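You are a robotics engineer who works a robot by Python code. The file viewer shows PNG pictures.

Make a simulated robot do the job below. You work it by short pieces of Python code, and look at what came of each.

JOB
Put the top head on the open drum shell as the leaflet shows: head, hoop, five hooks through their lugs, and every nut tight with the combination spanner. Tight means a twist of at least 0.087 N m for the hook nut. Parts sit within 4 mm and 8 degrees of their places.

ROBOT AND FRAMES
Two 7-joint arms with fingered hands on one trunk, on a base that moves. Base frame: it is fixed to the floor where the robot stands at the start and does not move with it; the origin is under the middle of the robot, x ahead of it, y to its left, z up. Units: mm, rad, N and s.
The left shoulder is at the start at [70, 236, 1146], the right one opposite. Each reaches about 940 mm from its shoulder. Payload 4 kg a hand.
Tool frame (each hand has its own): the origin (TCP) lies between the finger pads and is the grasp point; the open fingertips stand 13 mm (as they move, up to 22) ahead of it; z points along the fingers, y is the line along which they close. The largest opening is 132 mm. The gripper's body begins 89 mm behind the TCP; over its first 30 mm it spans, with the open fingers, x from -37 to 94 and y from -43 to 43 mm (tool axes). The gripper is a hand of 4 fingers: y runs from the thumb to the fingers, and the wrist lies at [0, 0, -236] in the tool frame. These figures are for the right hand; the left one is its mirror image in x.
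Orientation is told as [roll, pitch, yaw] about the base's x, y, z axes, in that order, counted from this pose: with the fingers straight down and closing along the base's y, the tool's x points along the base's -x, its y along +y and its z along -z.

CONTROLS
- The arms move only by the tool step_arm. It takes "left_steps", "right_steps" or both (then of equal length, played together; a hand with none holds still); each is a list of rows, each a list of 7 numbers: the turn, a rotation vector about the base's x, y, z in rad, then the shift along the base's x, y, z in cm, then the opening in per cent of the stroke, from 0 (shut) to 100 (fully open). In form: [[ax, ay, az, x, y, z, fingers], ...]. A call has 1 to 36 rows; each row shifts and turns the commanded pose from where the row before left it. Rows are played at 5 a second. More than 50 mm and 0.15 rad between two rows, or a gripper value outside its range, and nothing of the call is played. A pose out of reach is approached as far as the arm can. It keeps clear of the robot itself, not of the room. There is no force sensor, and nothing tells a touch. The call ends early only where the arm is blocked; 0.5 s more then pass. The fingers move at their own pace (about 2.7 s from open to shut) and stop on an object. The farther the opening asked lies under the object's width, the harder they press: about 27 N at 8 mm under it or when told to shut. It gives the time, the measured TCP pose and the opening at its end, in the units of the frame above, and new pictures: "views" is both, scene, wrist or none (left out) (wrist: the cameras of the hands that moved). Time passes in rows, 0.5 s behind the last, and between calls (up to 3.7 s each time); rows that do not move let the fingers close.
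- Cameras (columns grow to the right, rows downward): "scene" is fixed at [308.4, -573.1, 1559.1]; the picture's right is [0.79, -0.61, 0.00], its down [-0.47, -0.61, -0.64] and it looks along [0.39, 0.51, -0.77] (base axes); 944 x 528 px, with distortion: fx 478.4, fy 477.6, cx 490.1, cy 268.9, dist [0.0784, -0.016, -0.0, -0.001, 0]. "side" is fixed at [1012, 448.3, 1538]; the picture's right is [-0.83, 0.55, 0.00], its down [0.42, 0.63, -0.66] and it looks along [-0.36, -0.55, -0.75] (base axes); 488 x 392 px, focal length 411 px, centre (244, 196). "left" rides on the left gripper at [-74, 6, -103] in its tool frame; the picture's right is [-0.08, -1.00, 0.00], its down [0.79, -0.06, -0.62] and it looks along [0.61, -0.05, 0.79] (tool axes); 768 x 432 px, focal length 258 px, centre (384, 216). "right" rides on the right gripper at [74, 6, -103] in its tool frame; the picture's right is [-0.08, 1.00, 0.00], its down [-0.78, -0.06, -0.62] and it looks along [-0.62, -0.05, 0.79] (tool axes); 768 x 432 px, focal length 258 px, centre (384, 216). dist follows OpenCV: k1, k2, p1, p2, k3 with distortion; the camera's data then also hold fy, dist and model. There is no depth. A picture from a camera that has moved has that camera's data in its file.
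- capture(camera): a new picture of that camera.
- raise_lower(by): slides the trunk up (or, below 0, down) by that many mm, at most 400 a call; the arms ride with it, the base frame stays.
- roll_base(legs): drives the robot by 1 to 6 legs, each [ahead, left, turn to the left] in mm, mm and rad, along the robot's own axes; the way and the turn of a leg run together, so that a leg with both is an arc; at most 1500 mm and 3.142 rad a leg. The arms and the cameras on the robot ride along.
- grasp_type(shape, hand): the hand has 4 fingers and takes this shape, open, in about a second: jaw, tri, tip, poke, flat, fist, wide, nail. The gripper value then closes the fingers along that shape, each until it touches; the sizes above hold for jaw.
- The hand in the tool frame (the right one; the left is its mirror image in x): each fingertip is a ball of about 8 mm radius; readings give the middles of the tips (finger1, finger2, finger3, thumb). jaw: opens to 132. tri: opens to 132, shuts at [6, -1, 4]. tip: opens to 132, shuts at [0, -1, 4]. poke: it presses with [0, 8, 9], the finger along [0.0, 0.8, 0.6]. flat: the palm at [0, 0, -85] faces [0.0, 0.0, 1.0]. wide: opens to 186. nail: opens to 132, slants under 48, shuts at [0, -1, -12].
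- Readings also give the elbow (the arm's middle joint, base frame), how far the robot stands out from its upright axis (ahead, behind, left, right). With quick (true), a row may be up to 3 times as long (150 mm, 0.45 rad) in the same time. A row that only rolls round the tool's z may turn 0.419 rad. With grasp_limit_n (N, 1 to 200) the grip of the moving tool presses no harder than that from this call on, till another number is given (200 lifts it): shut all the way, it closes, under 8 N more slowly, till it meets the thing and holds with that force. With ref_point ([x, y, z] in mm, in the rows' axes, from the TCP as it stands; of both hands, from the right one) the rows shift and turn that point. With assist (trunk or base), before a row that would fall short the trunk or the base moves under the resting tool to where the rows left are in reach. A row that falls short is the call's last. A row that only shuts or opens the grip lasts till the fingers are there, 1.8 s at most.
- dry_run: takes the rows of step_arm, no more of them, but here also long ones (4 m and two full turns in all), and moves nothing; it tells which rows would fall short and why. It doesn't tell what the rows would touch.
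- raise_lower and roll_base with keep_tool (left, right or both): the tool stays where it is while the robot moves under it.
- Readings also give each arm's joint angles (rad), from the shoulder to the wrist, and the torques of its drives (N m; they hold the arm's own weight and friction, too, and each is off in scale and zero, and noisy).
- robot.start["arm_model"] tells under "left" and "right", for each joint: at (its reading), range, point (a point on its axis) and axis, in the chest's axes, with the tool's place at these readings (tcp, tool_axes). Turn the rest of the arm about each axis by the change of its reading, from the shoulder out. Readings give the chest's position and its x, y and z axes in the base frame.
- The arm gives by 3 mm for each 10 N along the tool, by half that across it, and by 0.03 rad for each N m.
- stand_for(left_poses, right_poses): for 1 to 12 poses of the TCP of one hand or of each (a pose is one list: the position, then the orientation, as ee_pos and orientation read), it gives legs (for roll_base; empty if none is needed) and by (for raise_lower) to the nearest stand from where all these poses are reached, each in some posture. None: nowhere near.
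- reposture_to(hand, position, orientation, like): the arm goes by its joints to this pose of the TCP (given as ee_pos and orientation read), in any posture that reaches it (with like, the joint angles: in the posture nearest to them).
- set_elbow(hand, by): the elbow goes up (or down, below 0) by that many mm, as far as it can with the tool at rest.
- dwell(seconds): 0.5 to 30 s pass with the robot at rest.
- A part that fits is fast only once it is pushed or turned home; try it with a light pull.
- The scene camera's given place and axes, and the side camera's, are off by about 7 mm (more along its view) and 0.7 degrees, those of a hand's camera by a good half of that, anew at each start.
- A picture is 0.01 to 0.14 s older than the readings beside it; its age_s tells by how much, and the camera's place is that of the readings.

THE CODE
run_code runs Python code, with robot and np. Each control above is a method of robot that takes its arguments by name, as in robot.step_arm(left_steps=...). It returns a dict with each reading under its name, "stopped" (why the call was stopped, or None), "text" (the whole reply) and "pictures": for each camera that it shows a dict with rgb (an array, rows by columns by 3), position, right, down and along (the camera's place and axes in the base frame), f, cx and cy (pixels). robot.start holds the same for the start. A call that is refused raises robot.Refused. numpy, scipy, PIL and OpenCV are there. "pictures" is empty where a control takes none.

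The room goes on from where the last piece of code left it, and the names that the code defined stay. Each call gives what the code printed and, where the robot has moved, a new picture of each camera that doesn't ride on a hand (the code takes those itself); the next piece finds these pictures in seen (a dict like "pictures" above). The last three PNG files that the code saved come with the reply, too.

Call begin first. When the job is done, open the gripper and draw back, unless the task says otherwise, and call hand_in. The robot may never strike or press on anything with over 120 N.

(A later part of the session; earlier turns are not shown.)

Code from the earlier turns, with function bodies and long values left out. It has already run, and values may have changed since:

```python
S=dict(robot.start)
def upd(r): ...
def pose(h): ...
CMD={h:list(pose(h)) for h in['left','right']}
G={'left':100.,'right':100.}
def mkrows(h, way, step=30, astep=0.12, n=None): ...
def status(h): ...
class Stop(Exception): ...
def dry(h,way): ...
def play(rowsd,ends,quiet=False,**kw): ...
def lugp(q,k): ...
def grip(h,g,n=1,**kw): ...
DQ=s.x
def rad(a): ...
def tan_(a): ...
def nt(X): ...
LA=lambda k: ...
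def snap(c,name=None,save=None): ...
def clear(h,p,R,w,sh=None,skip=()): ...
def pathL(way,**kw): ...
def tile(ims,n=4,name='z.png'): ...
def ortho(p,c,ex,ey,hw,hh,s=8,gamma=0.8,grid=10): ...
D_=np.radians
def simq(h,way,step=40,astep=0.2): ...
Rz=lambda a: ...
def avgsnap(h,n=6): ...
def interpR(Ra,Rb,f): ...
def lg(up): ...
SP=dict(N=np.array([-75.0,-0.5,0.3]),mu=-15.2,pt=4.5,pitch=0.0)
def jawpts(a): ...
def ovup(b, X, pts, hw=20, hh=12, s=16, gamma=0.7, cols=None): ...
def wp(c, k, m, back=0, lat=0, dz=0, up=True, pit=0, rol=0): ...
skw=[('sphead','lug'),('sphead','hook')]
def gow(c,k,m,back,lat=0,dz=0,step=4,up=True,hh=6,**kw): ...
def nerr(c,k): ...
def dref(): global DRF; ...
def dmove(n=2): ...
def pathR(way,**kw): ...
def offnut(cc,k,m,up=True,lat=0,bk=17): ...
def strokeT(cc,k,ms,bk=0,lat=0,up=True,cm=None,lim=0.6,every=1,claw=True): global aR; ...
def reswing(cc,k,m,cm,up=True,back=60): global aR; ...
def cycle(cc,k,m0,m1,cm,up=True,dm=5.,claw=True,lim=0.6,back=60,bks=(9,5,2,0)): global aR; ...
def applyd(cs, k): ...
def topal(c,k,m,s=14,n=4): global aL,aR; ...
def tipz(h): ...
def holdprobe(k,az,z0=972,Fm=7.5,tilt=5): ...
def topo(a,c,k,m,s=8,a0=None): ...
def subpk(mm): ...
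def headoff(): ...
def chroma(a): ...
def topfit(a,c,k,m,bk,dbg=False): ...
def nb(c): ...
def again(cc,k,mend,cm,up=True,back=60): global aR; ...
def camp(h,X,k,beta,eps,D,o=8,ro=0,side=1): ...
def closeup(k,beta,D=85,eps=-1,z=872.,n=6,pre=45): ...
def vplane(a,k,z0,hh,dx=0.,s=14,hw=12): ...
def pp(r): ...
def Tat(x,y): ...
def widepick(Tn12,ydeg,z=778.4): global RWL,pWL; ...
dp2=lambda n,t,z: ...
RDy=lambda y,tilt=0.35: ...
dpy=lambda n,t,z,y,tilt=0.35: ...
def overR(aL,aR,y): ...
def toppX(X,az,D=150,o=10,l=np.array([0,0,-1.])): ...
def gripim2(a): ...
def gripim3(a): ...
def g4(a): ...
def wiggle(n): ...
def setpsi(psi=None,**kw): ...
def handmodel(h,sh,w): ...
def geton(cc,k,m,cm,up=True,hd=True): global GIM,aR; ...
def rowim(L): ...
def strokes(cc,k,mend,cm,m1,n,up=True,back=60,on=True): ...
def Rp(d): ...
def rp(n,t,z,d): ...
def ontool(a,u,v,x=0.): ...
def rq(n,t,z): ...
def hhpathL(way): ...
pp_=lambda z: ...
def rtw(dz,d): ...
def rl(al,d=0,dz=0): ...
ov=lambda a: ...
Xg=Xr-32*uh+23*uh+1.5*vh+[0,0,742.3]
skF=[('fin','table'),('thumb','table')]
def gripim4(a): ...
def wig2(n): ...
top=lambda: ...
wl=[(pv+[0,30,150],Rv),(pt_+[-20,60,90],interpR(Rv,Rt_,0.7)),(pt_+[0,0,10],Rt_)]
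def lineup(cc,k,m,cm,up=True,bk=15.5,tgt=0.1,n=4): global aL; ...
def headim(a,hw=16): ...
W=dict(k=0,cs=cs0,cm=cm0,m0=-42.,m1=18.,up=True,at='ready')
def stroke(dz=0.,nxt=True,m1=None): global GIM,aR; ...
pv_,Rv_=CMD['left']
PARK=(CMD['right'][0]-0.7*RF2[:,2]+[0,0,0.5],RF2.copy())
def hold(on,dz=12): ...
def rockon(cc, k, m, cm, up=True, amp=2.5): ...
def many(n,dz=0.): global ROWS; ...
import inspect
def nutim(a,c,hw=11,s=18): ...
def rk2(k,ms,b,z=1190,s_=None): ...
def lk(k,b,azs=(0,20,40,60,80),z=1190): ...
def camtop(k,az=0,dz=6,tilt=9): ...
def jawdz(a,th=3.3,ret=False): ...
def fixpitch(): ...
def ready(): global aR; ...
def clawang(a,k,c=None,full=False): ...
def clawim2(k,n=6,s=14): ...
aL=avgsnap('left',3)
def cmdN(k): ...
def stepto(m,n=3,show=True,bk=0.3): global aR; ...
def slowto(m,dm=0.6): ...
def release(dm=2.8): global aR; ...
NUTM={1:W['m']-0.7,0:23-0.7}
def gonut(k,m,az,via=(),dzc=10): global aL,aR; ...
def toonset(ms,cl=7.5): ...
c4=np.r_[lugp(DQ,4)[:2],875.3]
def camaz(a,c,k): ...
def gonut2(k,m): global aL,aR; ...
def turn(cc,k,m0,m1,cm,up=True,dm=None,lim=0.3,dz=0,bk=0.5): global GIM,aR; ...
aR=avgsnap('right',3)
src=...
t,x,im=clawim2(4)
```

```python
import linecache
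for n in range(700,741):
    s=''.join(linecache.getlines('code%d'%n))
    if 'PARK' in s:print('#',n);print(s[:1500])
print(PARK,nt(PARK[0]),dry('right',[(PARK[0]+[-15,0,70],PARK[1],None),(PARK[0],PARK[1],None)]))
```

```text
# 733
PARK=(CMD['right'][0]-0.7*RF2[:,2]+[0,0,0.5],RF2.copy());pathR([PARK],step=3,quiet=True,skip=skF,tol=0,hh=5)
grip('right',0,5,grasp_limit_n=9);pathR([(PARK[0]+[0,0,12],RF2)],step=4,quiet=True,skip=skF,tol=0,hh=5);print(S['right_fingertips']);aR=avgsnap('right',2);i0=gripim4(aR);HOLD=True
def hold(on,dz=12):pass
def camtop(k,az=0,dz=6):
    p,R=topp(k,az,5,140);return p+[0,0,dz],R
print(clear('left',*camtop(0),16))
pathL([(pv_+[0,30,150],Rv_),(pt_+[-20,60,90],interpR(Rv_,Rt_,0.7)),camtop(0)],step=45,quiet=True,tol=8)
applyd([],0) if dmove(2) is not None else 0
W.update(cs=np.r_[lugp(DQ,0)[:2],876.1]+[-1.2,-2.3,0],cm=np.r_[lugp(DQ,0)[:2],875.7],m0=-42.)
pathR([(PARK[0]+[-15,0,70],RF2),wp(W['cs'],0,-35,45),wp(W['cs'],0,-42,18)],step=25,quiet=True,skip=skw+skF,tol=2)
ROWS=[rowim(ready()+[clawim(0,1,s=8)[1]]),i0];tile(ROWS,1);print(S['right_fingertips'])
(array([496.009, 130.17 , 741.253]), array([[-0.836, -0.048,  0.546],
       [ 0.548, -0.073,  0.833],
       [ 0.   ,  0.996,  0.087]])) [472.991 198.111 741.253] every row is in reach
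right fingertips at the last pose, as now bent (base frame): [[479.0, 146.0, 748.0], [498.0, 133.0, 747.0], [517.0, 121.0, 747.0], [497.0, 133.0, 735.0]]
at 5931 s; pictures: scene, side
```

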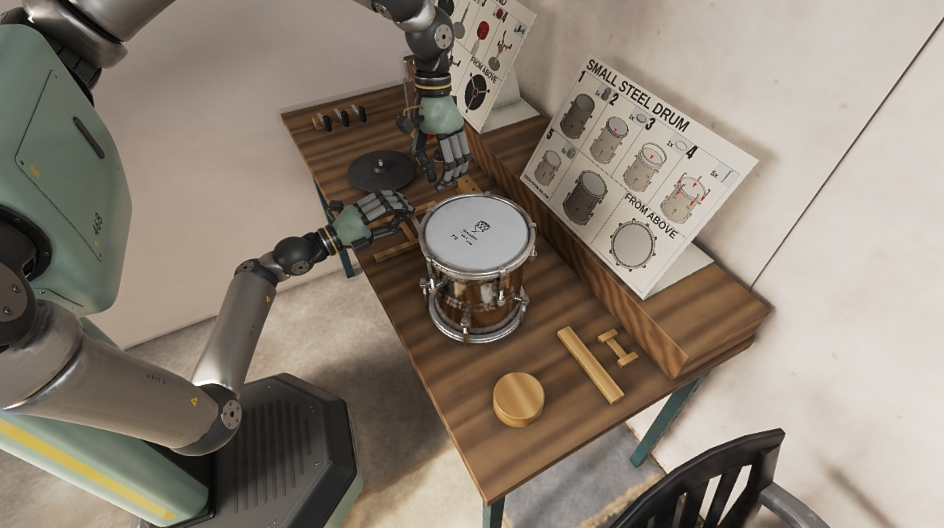

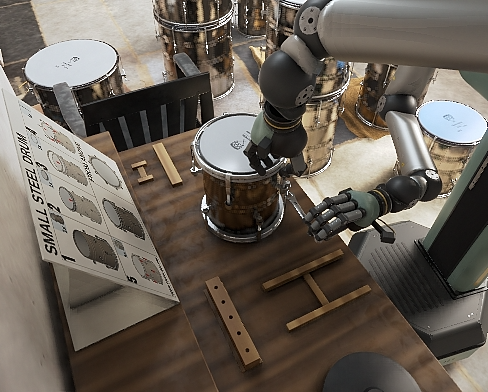

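```python
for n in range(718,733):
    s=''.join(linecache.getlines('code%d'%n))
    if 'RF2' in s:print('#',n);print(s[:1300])
print(skF,pv_,Xg,nt(Xg))
```

```text
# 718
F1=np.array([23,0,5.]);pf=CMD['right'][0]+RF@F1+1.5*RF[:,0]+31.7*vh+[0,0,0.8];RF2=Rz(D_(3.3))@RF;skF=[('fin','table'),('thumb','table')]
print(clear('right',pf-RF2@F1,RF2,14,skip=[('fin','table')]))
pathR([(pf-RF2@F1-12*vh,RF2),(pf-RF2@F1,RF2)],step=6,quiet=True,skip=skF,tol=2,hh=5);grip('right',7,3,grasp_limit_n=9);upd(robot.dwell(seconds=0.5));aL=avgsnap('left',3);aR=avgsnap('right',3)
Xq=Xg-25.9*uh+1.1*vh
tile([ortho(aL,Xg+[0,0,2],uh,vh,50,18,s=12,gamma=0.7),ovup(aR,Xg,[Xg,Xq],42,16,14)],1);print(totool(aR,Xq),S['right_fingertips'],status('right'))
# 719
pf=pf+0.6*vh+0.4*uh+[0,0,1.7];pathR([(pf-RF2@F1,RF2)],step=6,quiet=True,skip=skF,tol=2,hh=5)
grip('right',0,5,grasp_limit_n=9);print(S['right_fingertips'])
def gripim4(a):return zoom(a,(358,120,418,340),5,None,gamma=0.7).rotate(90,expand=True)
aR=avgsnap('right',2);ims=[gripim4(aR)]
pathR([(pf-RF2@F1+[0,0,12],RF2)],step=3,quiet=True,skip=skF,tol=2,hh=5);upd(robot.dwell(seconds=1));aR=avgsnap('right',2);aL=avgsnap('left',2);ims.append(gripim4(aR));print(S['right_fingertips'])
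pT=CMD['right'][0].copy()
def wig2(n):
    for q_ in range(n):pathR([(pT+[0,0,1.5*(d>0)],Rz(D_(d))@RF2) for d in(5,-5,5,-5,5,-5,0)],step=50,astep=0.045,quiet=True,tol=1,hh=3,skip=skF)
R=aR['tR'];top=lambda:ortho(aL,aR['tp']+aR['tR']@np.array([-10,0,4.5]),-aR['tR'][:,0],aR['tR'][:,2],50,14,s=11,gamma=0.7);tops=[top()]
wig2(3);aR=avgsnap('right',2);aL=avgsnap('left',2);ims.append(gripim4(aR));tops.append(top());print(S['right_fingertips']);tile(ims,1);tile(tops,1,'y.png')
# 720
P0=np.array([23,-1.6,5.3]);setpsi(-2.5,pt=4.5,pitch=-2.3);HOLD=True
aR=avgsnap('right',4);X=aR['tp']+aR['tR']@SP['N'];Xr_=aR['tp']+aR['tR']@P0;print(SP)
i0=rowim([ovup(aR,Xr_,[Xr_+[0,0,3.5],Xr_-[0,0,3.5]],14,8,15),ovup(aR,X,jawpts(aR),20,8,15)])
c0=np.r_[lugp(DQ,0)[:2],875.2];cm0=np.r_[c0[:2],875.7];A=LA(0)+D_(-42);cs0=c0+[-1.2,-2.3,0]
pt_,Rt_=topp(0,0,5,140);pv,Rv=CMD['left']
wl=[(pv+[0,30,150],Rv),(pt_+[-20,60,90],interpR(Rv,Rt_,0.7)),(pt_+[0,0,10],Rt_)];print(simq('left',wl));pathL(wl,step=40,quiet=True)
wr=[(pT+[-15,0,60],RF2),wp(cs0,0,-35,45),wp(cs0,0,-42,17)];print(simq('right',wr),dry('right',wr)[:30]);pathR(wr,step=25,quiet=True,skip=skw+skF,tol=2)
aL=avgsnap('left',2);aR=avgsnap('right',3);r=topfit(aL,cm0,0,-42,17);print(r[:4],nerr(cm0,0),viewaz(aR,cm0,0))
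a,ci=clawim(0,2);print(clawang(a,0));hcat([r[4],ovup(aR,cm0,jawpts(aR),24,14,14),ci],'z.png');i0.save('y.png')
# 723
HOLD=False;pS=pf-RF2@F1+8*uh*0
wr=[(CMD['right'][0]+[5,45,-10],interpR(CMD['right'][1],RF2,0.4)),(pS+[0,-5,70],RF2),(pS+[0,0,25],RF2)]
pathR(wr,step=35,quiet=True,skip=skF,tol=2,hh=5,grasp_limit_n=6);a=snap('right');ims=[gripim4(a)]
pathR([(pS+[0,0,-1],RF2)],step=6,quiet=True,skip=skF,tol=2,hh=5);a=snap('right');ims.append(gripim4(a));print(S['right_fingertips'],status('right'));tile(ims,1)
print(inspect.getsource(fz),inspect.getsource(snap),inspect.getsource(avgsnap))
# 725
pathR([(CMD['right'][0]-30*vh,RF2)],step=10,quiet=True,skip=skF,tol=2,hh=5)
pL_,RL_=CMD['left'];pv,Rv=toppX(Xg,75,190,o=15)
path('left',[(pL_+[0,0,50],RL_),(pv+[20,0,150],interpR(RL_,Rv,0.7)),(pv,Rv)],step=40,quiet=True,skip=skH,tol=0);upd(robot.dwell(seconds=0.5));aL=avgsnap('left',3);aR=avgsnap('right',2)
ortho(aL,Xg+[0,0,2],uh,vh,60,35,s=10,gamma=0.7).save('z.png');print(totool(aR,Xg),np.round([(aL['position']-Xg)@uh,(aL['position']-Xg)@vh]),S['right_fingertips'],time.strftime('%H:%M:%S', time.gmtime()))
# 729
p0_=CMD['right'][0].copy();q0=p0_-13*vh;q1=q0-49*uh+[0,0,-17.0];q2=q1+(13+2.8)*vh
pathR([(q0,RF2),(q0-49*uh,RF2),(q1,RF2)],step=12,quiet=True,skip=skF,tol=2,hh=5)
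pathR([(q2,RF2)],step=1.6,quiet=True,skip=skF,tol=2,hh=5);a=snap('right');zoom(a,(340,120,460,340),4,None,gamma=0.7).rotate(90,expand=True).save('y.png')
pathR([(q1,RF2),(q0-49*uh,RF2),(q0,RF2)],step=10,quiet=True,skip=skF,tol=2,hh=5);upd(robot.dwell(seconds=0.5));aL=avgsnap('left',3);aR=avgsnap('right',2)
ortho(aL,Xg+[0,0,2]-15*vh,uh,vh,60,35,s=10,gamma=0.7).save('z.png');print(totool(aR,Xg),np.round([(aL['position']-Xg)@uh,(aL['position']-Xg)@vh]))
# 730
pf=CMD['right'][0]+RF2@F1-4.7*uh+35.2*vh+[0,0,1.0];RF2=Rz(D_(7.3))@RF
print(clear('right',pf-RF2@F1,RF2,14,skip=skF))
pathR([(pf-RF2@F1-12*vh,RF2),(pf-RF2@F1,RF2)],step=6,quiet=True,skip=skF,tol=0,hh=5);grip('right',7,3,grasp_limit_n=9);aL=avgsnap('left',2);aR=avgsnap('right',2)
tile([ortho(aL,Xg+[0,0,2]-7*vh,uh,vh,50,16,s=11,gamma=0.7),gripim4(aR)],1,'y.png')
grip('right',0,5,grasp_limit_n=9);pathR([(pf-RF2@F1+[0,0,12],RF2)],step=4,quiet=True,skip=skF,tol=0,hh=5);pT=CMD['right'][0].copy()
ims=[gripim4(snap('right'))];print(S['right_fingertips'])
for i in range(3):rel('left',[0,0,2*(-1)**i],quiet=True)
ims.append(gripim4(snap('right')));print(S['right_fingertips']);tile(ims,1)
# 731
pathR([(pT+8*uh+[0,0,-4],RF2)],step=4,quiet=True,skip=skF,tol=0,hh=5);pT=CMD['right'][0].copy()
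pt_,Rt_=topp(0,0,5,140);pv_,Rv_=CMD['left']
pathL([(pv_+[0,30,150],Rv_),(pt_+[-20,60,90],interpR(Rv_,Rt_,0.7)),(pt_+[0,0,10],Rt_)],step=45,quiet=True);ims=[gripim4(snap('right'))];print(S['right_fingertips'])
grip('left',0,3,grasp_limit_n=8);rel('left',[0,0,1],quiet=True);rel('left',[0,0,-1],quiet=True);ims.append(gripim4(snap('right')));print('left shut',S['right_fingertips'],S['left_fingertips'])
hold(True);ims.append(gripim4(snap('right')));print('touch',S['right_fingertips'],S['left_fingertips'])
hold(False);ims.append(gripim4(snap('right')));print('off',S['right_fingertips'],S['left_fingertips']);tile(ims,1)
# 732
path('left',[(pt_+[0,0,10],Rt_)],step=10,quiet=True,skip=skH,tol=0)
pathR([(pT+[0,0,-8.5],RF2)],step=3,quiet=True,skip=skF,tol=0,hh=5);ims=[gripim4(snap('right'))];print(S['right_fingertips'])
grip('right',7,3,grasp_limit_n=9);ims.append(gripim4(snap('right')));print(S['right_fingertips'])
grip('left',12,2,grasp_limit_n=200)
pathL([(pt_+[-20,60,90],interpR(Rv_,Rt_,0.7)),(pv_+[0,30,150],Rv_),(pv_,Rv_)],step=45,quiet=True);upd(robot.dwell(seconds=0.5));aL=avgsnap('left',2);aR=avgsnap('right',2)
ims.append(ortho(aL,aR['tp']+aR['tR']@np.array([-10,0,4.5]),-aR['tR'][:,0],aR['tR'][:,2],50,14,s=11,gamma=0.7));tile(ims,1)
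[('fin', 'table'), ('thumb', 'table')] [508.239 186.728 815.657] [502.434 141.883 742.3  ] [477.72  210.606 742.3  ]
at 5931 s; pictures: none, as the robot has not moved
```

```python
W['cs'],W['cm']=applyd([W['cs'],W['cm']],4);NUTM[4]=W['m0']
way=[wp(W['cs'],4,-12,50),(PARK[0]+[-5,0,110],interpR(CMD['right'][1],PARK[1],0.8)),(PARK[0]+[0,0,40],PARK[1]),(PARK[0]+[0,0,12],PARK[1])];print(dry('right',way)[:30],simq('right',way))
pathR(way,step=30,quiet=True,skip=skF+skw,tol=3,hh=5);ims=[gripim4(snap('right'))]
pathR([(PARK[0]+[0,0,0.5],PARK[1])],step=3,quiet=True,skip=skF,tol=0,hh=5);ims.append(gripim4(snap('right')));print(S['right_fingertips'],status('right'))
tile(ims,1,'a.png')
wl=[(CMD['left'][0]+[-30,60,20],CMD['left'][1]),(pv_+[0,30,150],Rv_),(pv_,Rv_)];print(dry('left',wl)[:300],simq('left',wl))
```

```text
every row is in reach
right fi ((0.47, 5, 0), (18, 'slab', 24), array([ 0.46,  0.6 , -1.51,  1.56,  0.27,  0.55,  0.63]))
REFUSED clearance (-8.3, 'sphandle', 'table', 3)
Traceback (most recent call last):
  File "code780", line 4, in <module>
    pathR([(PARK[0]+[0,0,0.5],PARK[1])],step=3,quiet=True,skip=skF,tol=0,hh=5);ims.append(gripim4(snap('right')));print(S['right_fingertips'],status('right'))
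    ~~~~~^^^^^^^^^^^^^^^^^^^^^^^^^^^^^^^^^^^^^^^^^^^^^^^^^^^^^^^^^^^^^^^^^^^^^
  File "code588", line 7, in pathR
    return path('right',way,**kw)
  File "code63", line 67, in path
    if c[0]<tol:print('REFUSED clearance',c);raise Stop()
                                             ^^^^^^^^^^^^
Stop
at 5934 s; pictures: scene, side
```

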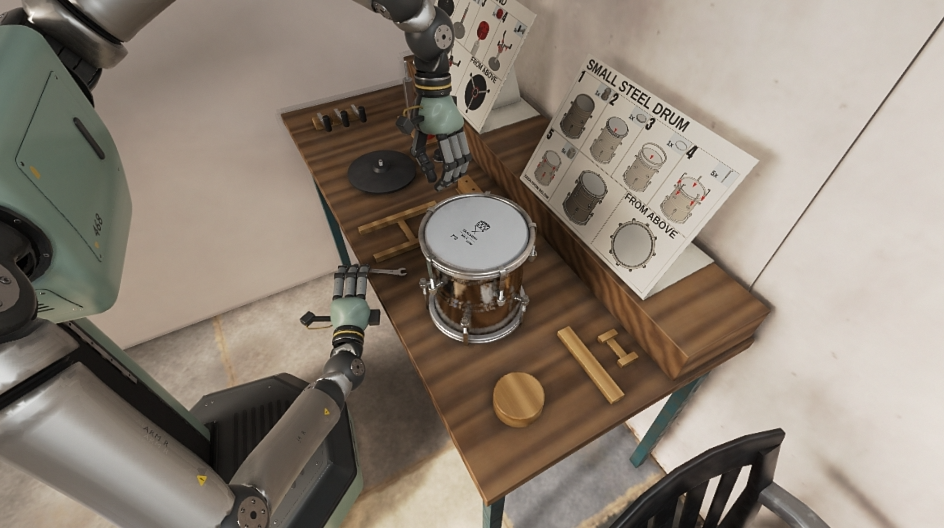

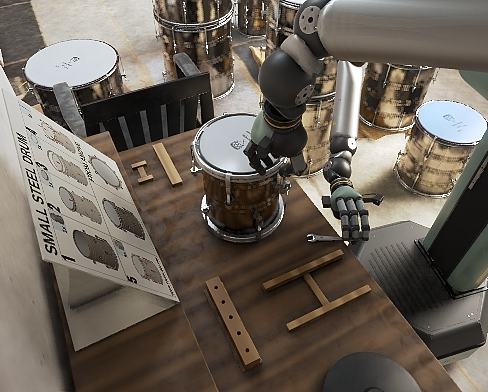

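```python
skF=[('fin','table'),('thumb','table'),('sp','table')]
wl=[(CMD['left'][0]+[-30,70,20],CMD['left'][1]),(pv_+[0,30,170],Rv_),(pv_+[0,0,10],Rv_)];t_=dry('left',wl);print(t_[:300],simq('left',wl))
def topim(aL,aR):return ortho(aL,aR['tp']+aR['tR']@np.array([-10,0,4.5]),-aR['tR'][:,0],aR['tR'][:,2],50,14,s=11,gamma=0.7)
ims=[]
if t_.startswith('every'):pathL(wl,step=45,quiet=True)
pathR([(PARK[0]+[0,0,1],PARK[1])],step=3,quiet=True,skip=skF,tol=0,hh=5);aR=avgsnap('right',2);aL=avgsnap('left',2);ims+=[gripim4(aR),topim(aL,aR)];print(S['right_fingertips'],status('right'))
tile(ims,1,'a.png')
```

```text
every row is in reach
left fingertips at the last pose, as now bent (base frame): [[517.0, 158.0, 827.0], [523.0, 180.0, 821.0], [528.0, 201.0, 815.0], [491.0, 188.0, 822.0]] ((-0.02, 7, 6), (127, 'hoop', 24), array([ 1.66,  0.89, -1.91,  2.22, -1.07, -0.06,  2.9 ]))
hand-hand (53.9, 'fintip', 'findist')
[[23.3, 4.7, 4.4], [0.0, 5.6, 5.2], [-23.5, 5.2, 5.1], [-0.4, -7.1, 2.5]] right p=[495.9 131.  741.5] o=[ 1.657 -0.001 -0.579] w=0.0 err=[-0.1  0.8 -0.8] aerr=[-0.001 -0.     0.002] q=[ 0.45  0.59 -1.51  1.52  0.27  0.57  0.62]
at 5940 s; pictures: scene, side, a.png
```

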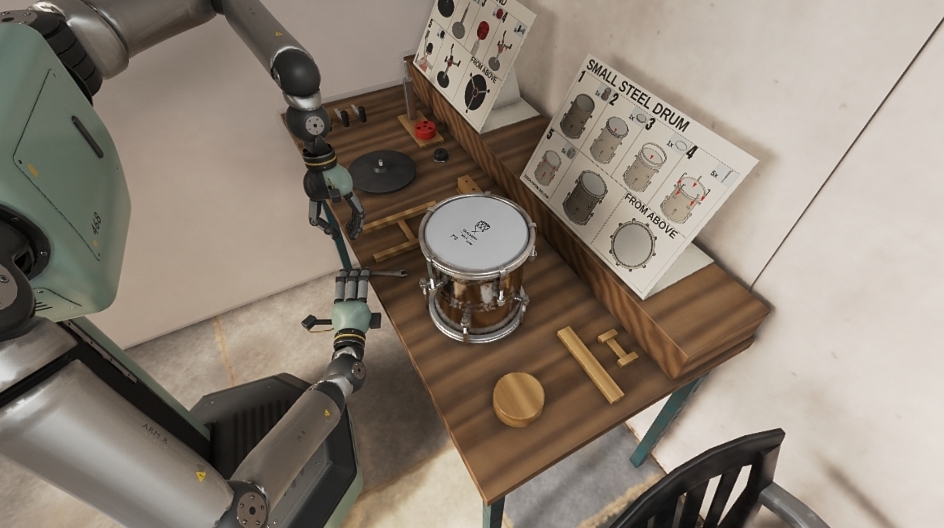

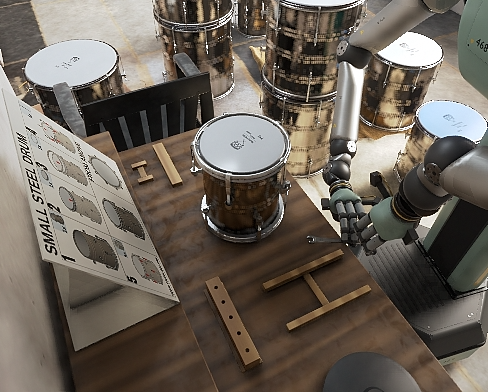

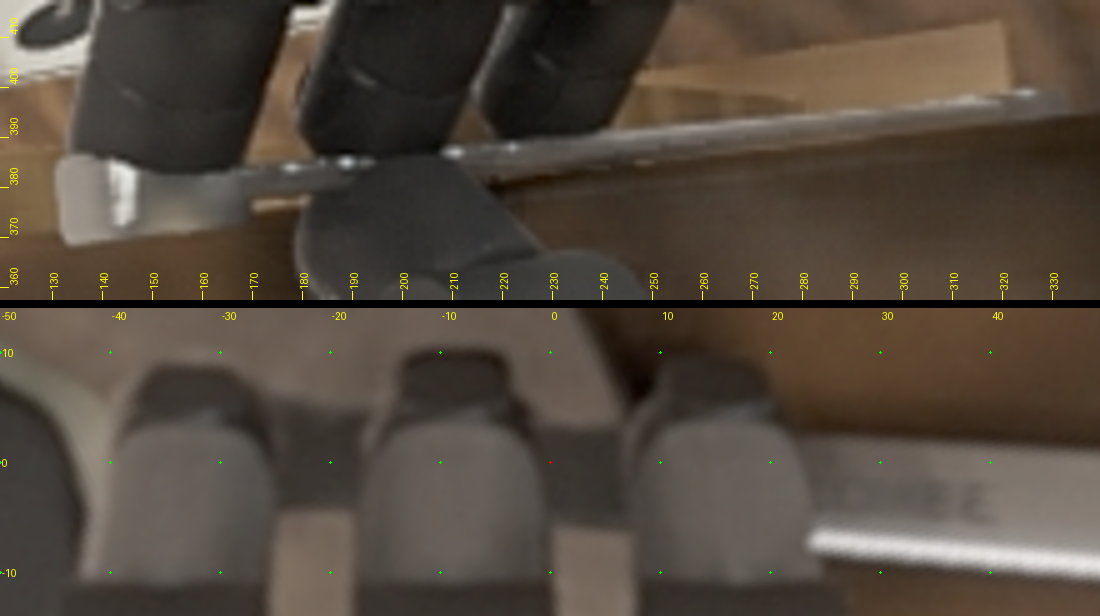

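```python
grip('right',7,3,grasp_limit_n=9);upd(robot.dwell(seconds=0.5));aR=avgsnap('right',2);aL=avgsnap('left',2);tile([gripim4(aR),topim(aL,aR)],1,'a.png');print(S['right_fingertips'],status('right'))
```

```text
[[23.2, 12.4, 6.3], [0.0, 11.7, 5.3], [-22.7, 13.3, 4.5], [-0.1, -13.6, 4.1]] right p=[496.1 130.8 741.5] o=[ 1.657  0.001 -0.579] w=8.2 err=[ 0.1  0.6 -0.8] aerr=[-0.     0.001  0.002] q=[ 0.45  0.59 -1.51  1.52  0.27  0.57  0.62]
at 5942 s; pictures: scene, side, a.png
```

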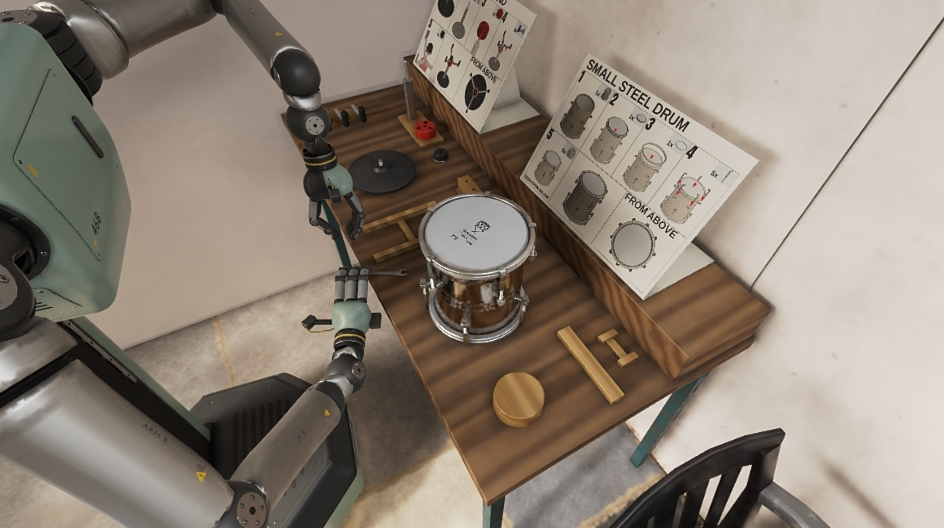

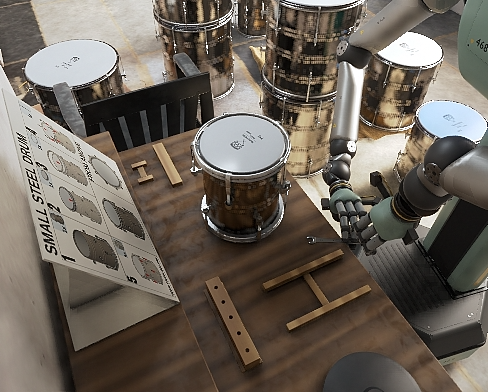

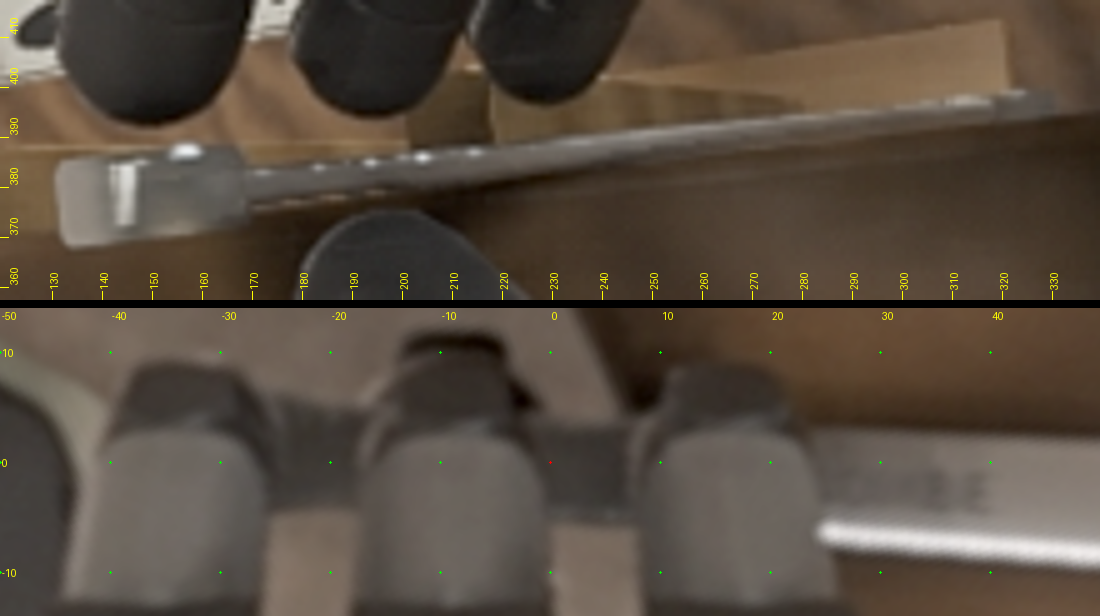

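```python
pr=PARK[0]+0.8*PARK[1][:,0]+[0,0,1.0];pathR([(pr,PARK[1])],step=3,quiet=True,skip=skF,tol=0,hh=5)
grip('right',0,5,grasp_limit_n=9);print(S['right_fingertips']);pathR([(pr+[0,0,12],PARK[1])],step=4,quiet=True,skip=skF,tol=0,hh=5);print(S['right_fingertips'])
aR=avgsnap('right',3);aL=avgsnap('left',2);setpsi(-4.1,pitch=0.0);fixpitch();fixpitch();tile([gripim4(aR),topim(aL,aR),headim(aR)],1,'a.png')
```

```text
[[23.3, 8.0, 4.6], [-0.5, 7.3, 4.2], [-22.9, 8.1, 4.8], [0.0, -8.8, 3.8]]
[[23.3, 8.0, 4.6], [-0.5, 7.3, 4.2], [-22.9, 8.1, 4.8], [0.0, -8.8, 3.8]]
jaw dz 1.4 pitch 0.0; jaw dz 1.4 pitch 0.0;
at 5945 s; pictures: scene, side, a.png
```

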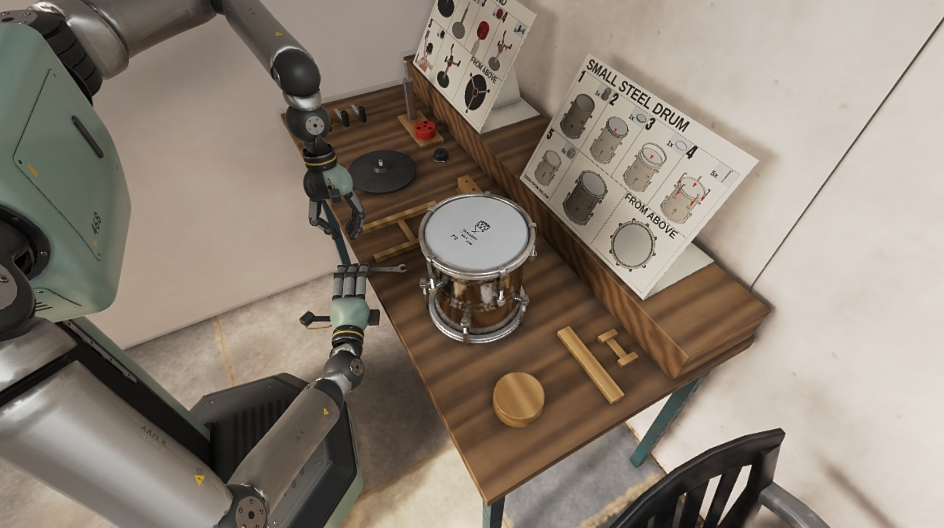

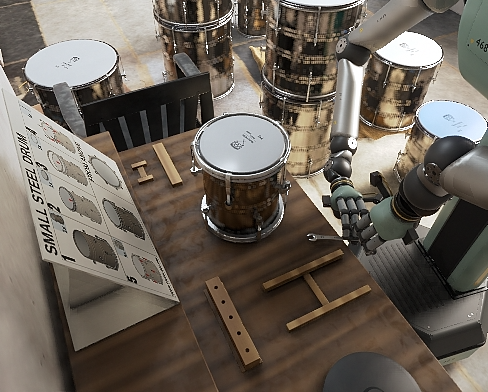

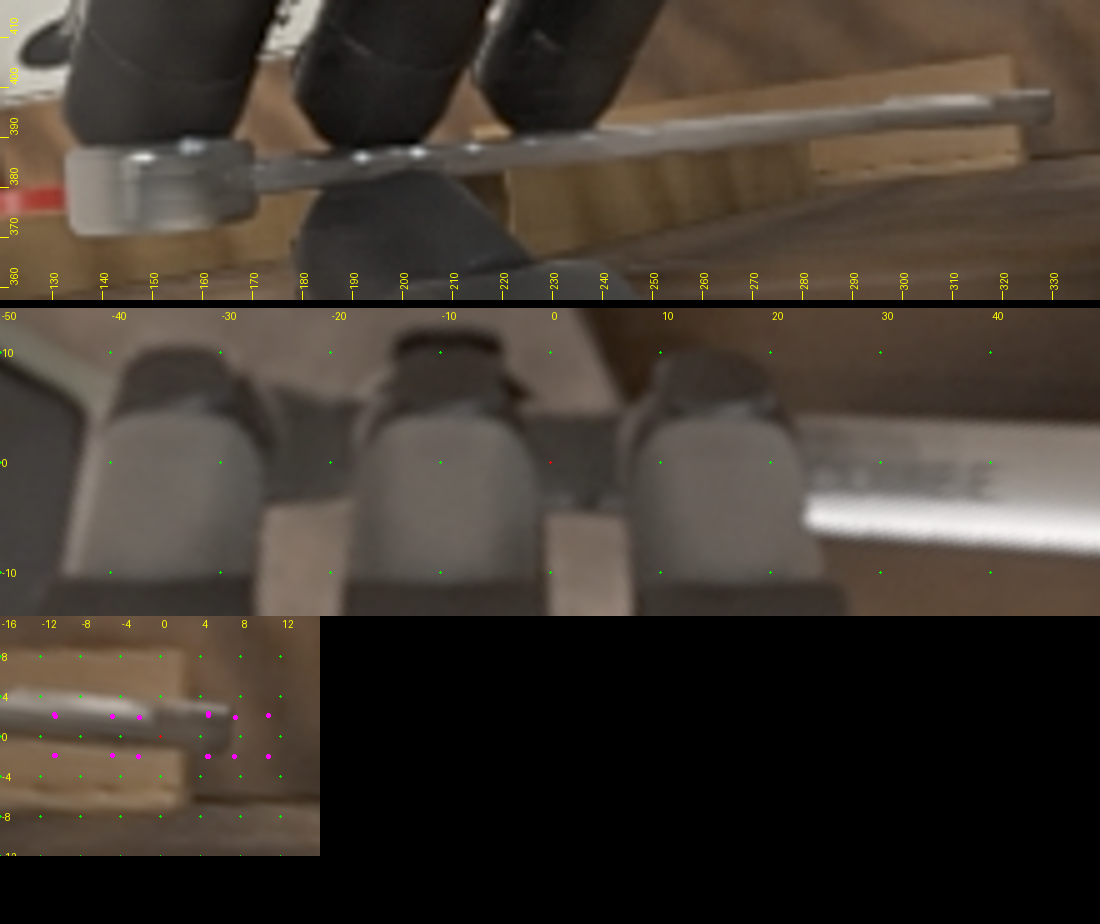

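```python
setpsi(-2.3,pitch=-0.65)
def fixpitch():
    dz,d0,sc=jawdz(aR,3.9)
    if sc>0.45 and abs(dz)<4.5:setpsi(pitch=float(np.clip(SP['pitch']-dz/2.16,-2.5,2.5)))
    print('jaw dz',dz,sc,'pitch',round(SP['pitch'],2),end='; ')
p_,R_=camtop(4,20,dz=10);pathL([(pv_+[0,30,170],Rv_),(p_+[-30,70,30],R_),(p_,R_)],step=45,quiet=True)
c4=np.r_[lugp(DQ,4)[:2],875.3]
pathR([(PARK[0]+[0,0,40],PARK[1]),(PARK[0]+[-5,0,115],interpR(wp(c4,4,-19,50)[1],PARK[1],0.8)),wp(c4,4,-12,55),wp(c4,4,-19,35)],step=30,quiet=True,skip=skF+skw,tol=3,hh=5)
gonut2(4,-19);W['m1']=42.;W['n']=4;print(S['right_fingertips'])
```

```text
hand-hand (89.0, 'fintip', 'findist')
(array([-2.19, 20.93]), array([ 1.6, -1.5]), np.float64(0.073), np.float64(0.06))
top [ 0.39 15.96]; jaw dz -0.4 0.616 pitch -0.46; claw (8.5, 6.75) -1.7 cs [-1.9 -1.4  0. ]
[[23.4, 7.5, 5.9], [-0.5, 7.3, 4.2], [-22.9, 8.1, 4.8], [0.0, -8.8, 3.8]]
at 5953 s; pictures: scene, side, a.png
```

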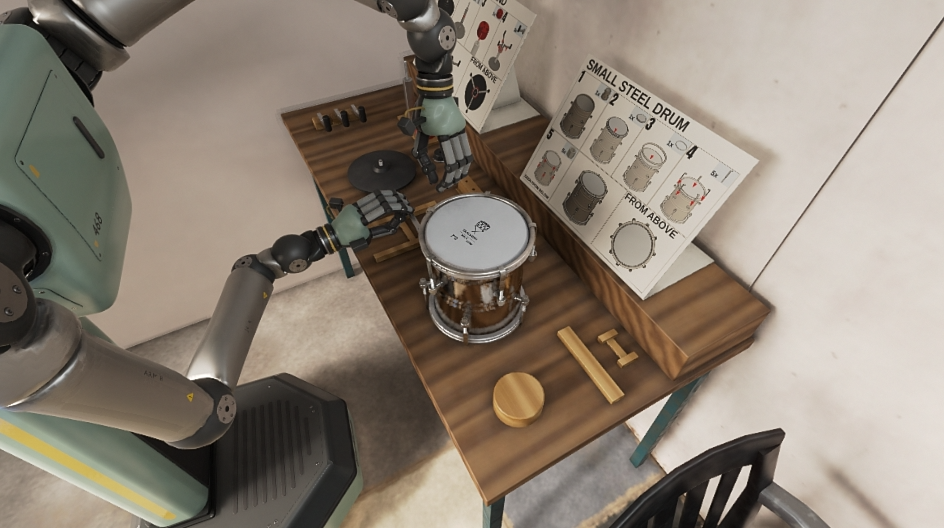

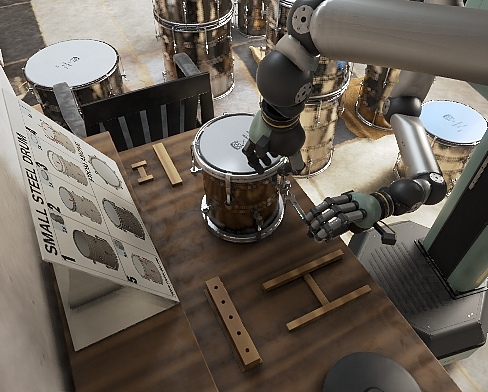

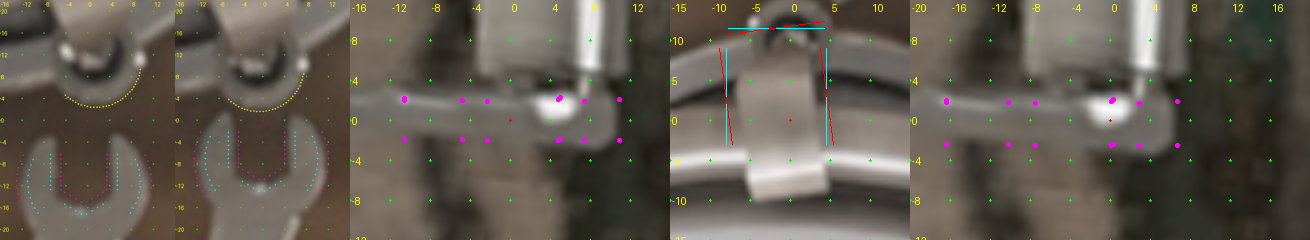

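```python
W['cs'][2]-=0.5;many(4)
```

```text
rock: drum gave [-0.  0.] [0. 0.]
42.0 m 41.9 back -0.3 lat -1.7 dz -0.2 drum [-0.04  0.04  0.03] claw (7.5, 7.75) -1.2 -7.0
THUMB SINKS
Traceback (most recent call last):
  File "code785", line 1, in <module>
    W['cs'][2]-=0.5;many(4)
                    ~~~~^^^
  File "code735", line 5, in many
    st=stroke(dz if i==0 else 0)
  File "code721", line 26, in stroke
    hold(False);W['m'],stop=turn(W['cs'],k,W['m0']+1,m1 or W['m1'],W['cm'],up)
                            ~~~~^^^^^^^^^^^^^^^^^^^^^^^^^^^^^^^^^^^^^^^^^^^^^^
  File "code776", line 11, in turn
    if S['right_fingertips'][3][1]>-7.2:print('THUMB SINKS');raise Stop()
                                                             ^^^^^^^^^^^^
Stop
at 5970 s; pictures: scene, side, z.png
```

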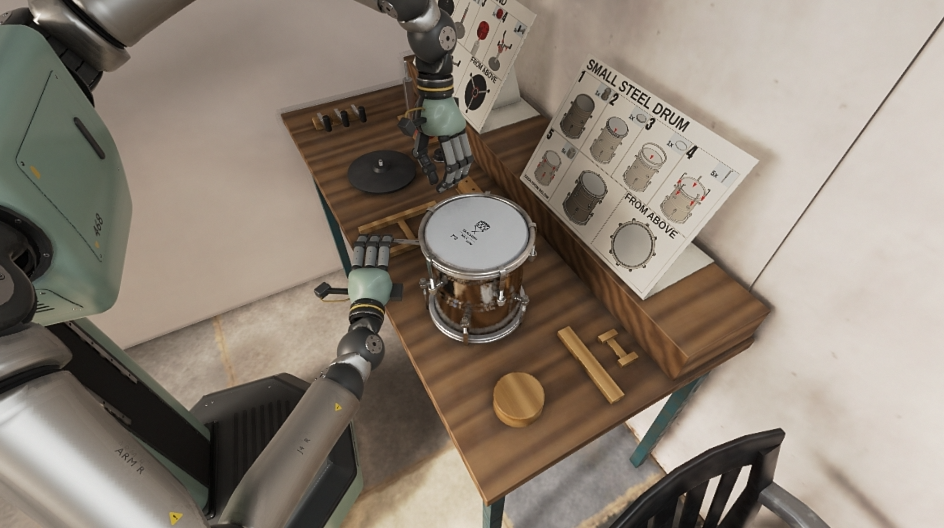

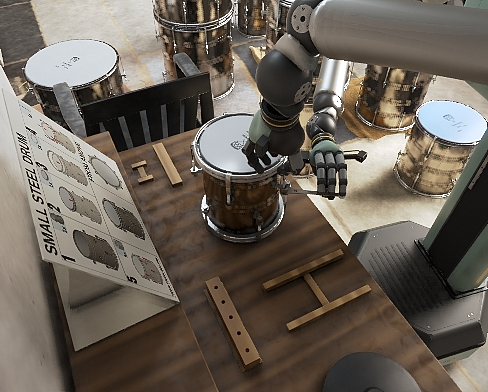

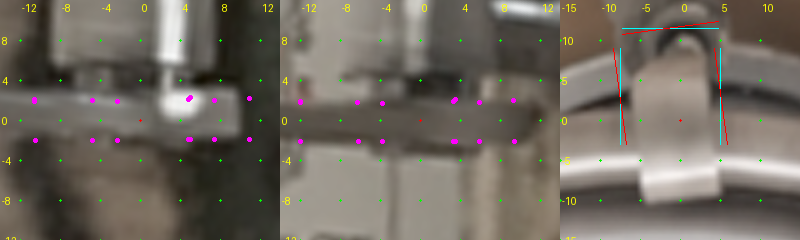

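```python
W['m']=42.;aR=avgsnap('right',3);gripim4(aR).save('a.png');print(S['right_fingertips'],S['right_grip_width'],jawdz(aR,3.9),S['left_fingertips'],S['left_grip_width'],clear('left',*pose('left'),S['left_grip_width']))
```

```text
[[23.4, 4.7, 5.3], [0.1, 4.5, 3.3], [-23.7, 5.0, 3.5], [0.1, -7.0, 2.2]] 0.0 (0.0, 0.2, 0.62) [[-23.5, 16.3, 4.5], [-0.3, 16.4, 5.3], [22.5, 15.1, 5.0], [0.1, -16.9, 4.3]] 15.6 (18.9, 'fintip', 'hoop')
at 5970 s; pictures: a.png
```

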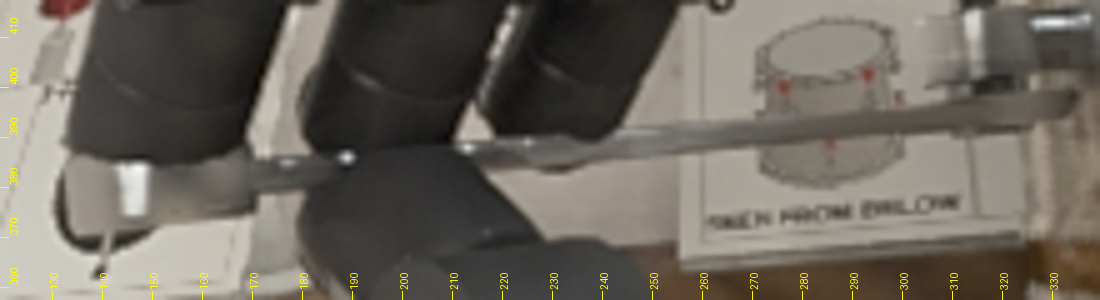

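```python
offnut(W['cs'],4,40.5);print(dmove(1),S['right_fingertips'])
way=[wp(W['cs'],4,40.5,45),(PARK[0]+[-5,0,110],PARK[1]),(PARK[0]+[0,0,40],PARK[1]),(PARK[0]+[0,0,12],PARK[1])]
pathR(way,step=30,quiet=True,skip=skF+skw,tol=3,hh=5);pathR([(PARK[0]+[0,0,2],PARK[1])],step=3,quiet=True,skip=skF,tol=0,hh=5);ims=[gripim4(snap('right'))];print(S['right_fingertips'])
for L in(5,3):
    play({'right':[[0,0,0,0,0,0.01,0],[0,0,0,0,0,-0.01,0]]*4},{'right':(CMD['right'][0],CMD['right'][1],0)},True,grasp_limit_n=L);print(L,S['right_fingertips']);ims.append(gripim4(snap('right')))
tile(ims,1,'a.png');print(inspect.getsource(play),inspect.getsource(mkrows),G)
```

```text
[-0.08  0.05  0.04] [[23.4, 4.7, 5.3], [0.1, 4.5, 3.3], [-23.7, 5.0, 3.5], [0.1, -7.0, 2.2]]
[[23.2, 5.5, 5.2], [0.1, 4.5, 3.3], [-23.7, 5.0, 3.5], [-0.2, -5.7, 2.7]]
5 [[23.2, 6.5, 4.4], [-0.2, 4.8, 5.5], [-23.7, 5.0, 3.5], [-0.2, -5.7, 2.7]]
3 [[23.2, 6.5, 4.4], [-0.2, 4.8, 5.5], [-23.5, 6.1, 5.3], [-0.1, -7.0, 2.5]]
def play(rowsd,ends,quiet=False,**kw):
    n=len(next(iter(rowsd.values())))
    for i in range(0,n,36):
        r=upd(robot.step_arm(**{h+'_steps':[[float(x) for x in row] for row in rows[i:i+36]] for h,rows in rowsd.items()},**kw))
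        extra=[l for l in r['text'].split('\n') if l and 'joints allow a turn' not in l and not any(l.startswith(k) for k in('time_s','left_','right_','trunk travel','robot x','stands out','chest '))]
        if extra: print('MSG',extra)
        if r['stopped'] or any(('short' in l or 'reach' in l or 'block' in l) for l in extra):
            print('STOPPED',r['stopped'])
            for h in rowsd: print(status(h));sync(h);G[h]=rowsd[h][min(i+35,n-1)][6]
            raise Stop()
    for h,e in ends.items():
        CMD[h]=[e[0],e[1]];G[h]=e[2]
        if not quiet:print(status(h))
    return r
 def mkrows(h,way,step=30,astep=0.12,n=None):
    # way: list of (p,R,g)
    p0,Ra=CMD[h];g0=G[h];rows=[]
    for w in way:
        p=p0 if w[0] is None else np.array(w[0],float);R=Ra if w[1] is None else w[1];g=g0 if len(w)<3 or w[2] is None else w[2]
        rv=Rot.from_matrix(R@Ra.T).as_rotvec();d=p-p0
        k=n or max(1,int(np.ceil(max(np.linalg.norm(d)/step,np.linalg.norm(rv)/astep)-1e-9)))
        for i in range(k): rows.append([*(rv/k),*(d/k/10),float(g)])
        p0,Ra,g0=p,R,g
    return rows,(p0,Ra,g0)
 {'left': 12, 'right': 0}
at 5978 s; pictures: scene, side, a.png
```

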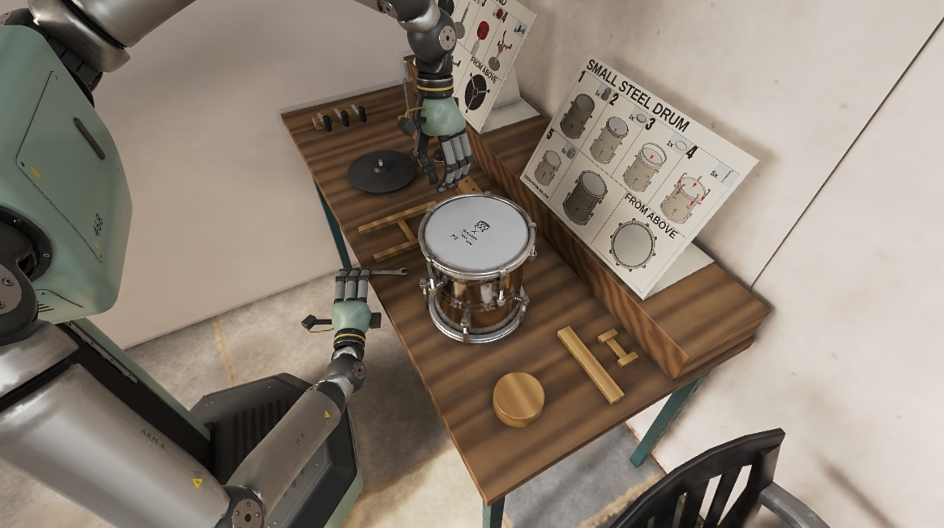

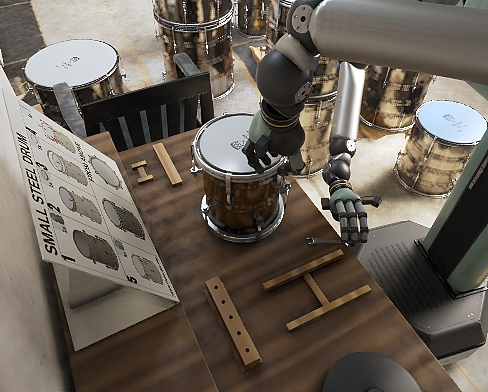

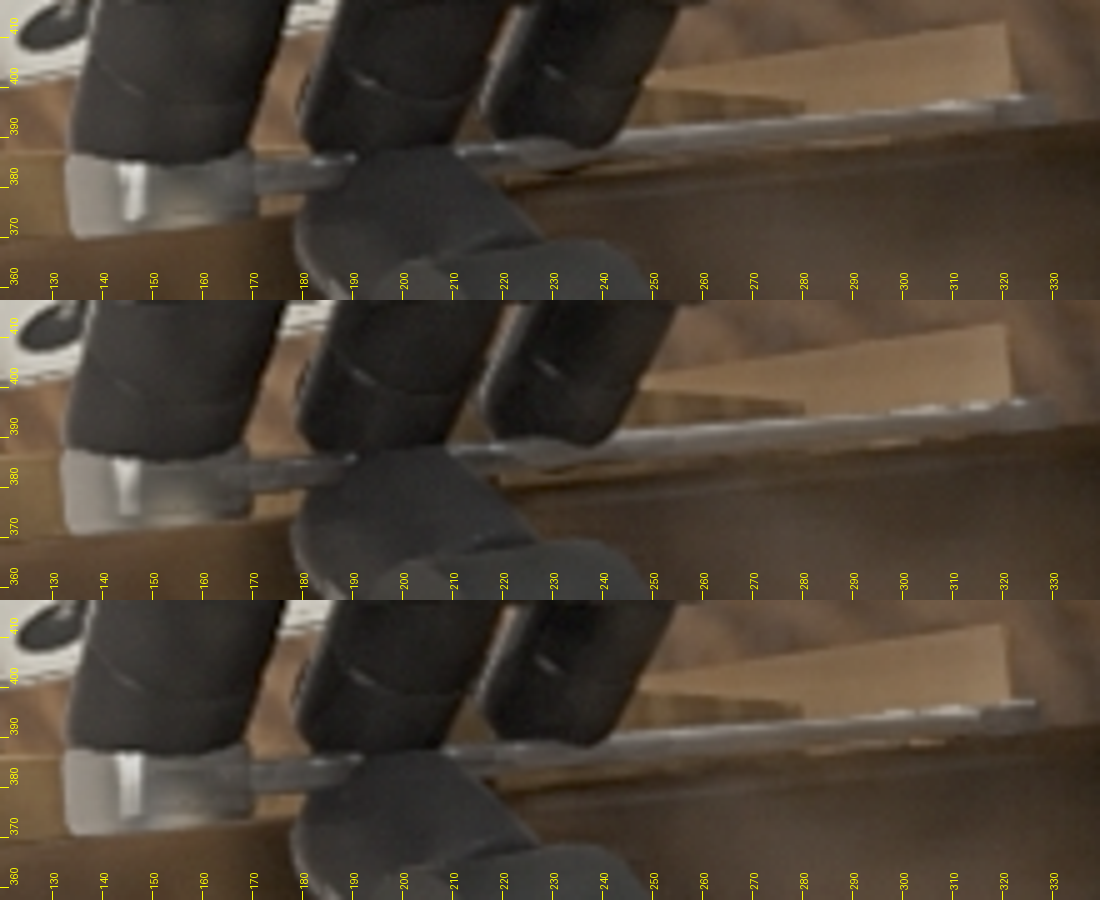

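```python
pathR([(PARK[0]+[0,0,1],PARK[1])],step=3,quiet=True,skip=skF,tol=0,hh=5)
grip('right',7,3,grasp_limit_n=9);upd(robot.dwell(seconds=0.5));aR=avgsnap('right',2);ims=[gripim4(aR)];print(S['right_fingertips'])
tile(ims,1,'a.png')
```

```text
[[23.5, 11.9, 4.9], [0.5, 11.9, 4.9], [-22.8, 11.8, 5.8], [-0.7, -14.2, 2.9]]
at 5980 s; pictures: scene, side, a.png
```

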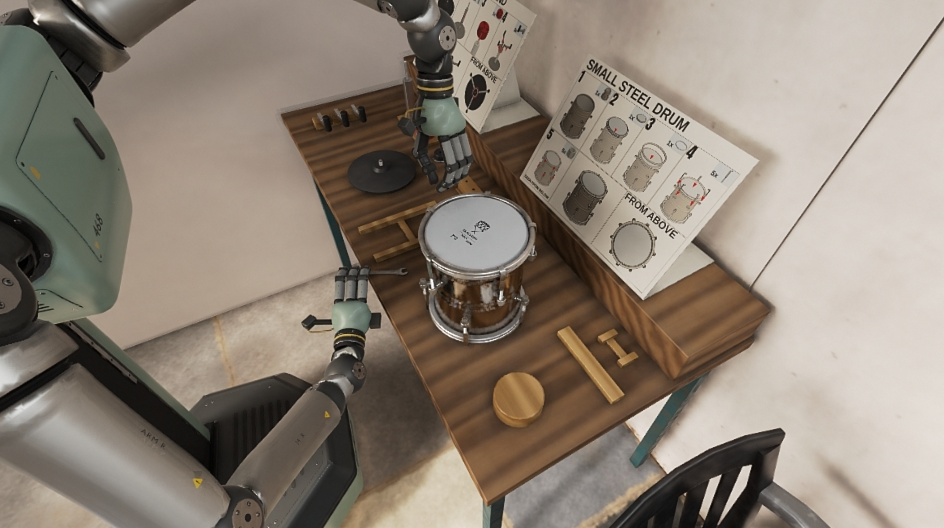

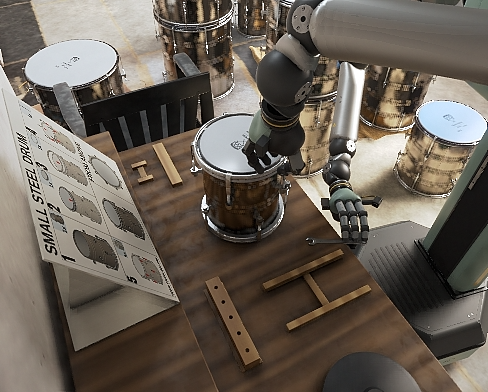

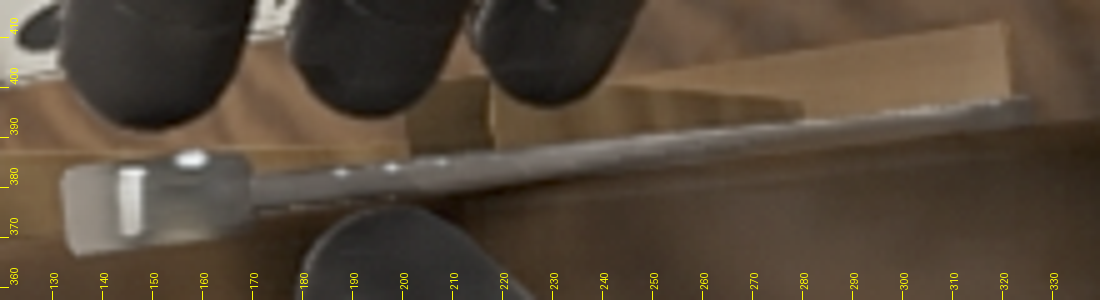

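```python
def yawpark(deg,dx=0,dzt=0):
    global PARK
    F1=np.array([23,0,5.]);pf=PARK[0]+PARK[1]@(F1+[dx,0,dzt]);R=Rz(D_(deg))@PARK[1];PARK=(pf-R@F1,R)
def regrip(N=6):
    global aR
    pathR([(PARK[0]+[0,0,0.7],PARK[1])],step=3,quiet=True,skip=skF,tol=0,hh=5)
    grip('right',0,7,grasp_limit_n=N);print(S['right_fingertips']);pathR([(PARK[0]+[0,0,12],PARK[1])],step=4,quiet=True,skip=skF,tol=0,hh=5);print(S['right_fingertips'])
    aR=avgsnap('right',3);setpsi(-4.1,pitch=0.0);fixpitch();tile([gripim4(aR),headim(aR)],1,'a.png')
yawpark(3.6,0.3);regrip(6)
```

```text
REFUSED clearance (-3.6, 'box', 'table', 0)
Traceback (most recent call last):
  File "code789", line 9, in <module>
    yawpark(3.6,0.3);regrip(6)
                     ~~~~~~^^^
  File "code789", line 6, in regrip
    pathR([(PARK[0]+[0,0,0.7],PARK[1])],step=3,quiet=True,skip=skF,tol=0,hh=5)
    ~~~~~^^^^^^^^^^^^^^^^^^^^^^^^^^^^^^^^^^^^^^^^^^^^^^^^^^^^^^^^^^^^^^^^^^^^^
  File "code588", line 7, in pathR
    return path('right',way,**kw)
  File "code63", line 67, in path
    if c[0]<tol:print('REFUSED clearance',c);raise Stop()
                                             ^^^^^^^^^^^^
Stop
at 5980 s; pictures: none, as the robot has not moved
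```

```python
yawpark(-3.6,0);print(clear('right',*PARK,1,skip=skF));regrip(6)
yawpark(-5.0);pathR([(PARK[0]+[0,0,12],PARK[1]),(PARK[0]+[0,0,1],PARK[1])],step=3,astep=0.04,quiet=True,skip=skF,tol=0,hh=5)
grip('right',7,3,grasp_limit_n=6);aR=avgsnap('right',2);gripim4(aR).save('b.png');print(S['right_fingertips'])
```

```text
(7.3, 'box', 'table')
[[22.8, 6.8, 5.4], [0.0, 7.0, 5.6], [-22.3, 7.6, 5.3], [0.7, -10.7, 4.0]]
[[22.8, 6.8, 5.4], [0.0, 7.0, 5.6], [-22.3, 7.6, 5.3], [0.7, -10.7, 4.0]]
jaw dz 1.4 0.425 pitch 0.0; [[23.0, 12.7, 6.2], [0.7, 11.7, 6.3], [-22.9, 12.0, 4.7], [1.1, -14.4, 3.7]]
at 5987 s; pictures: scene, side, a.png, b.png
```

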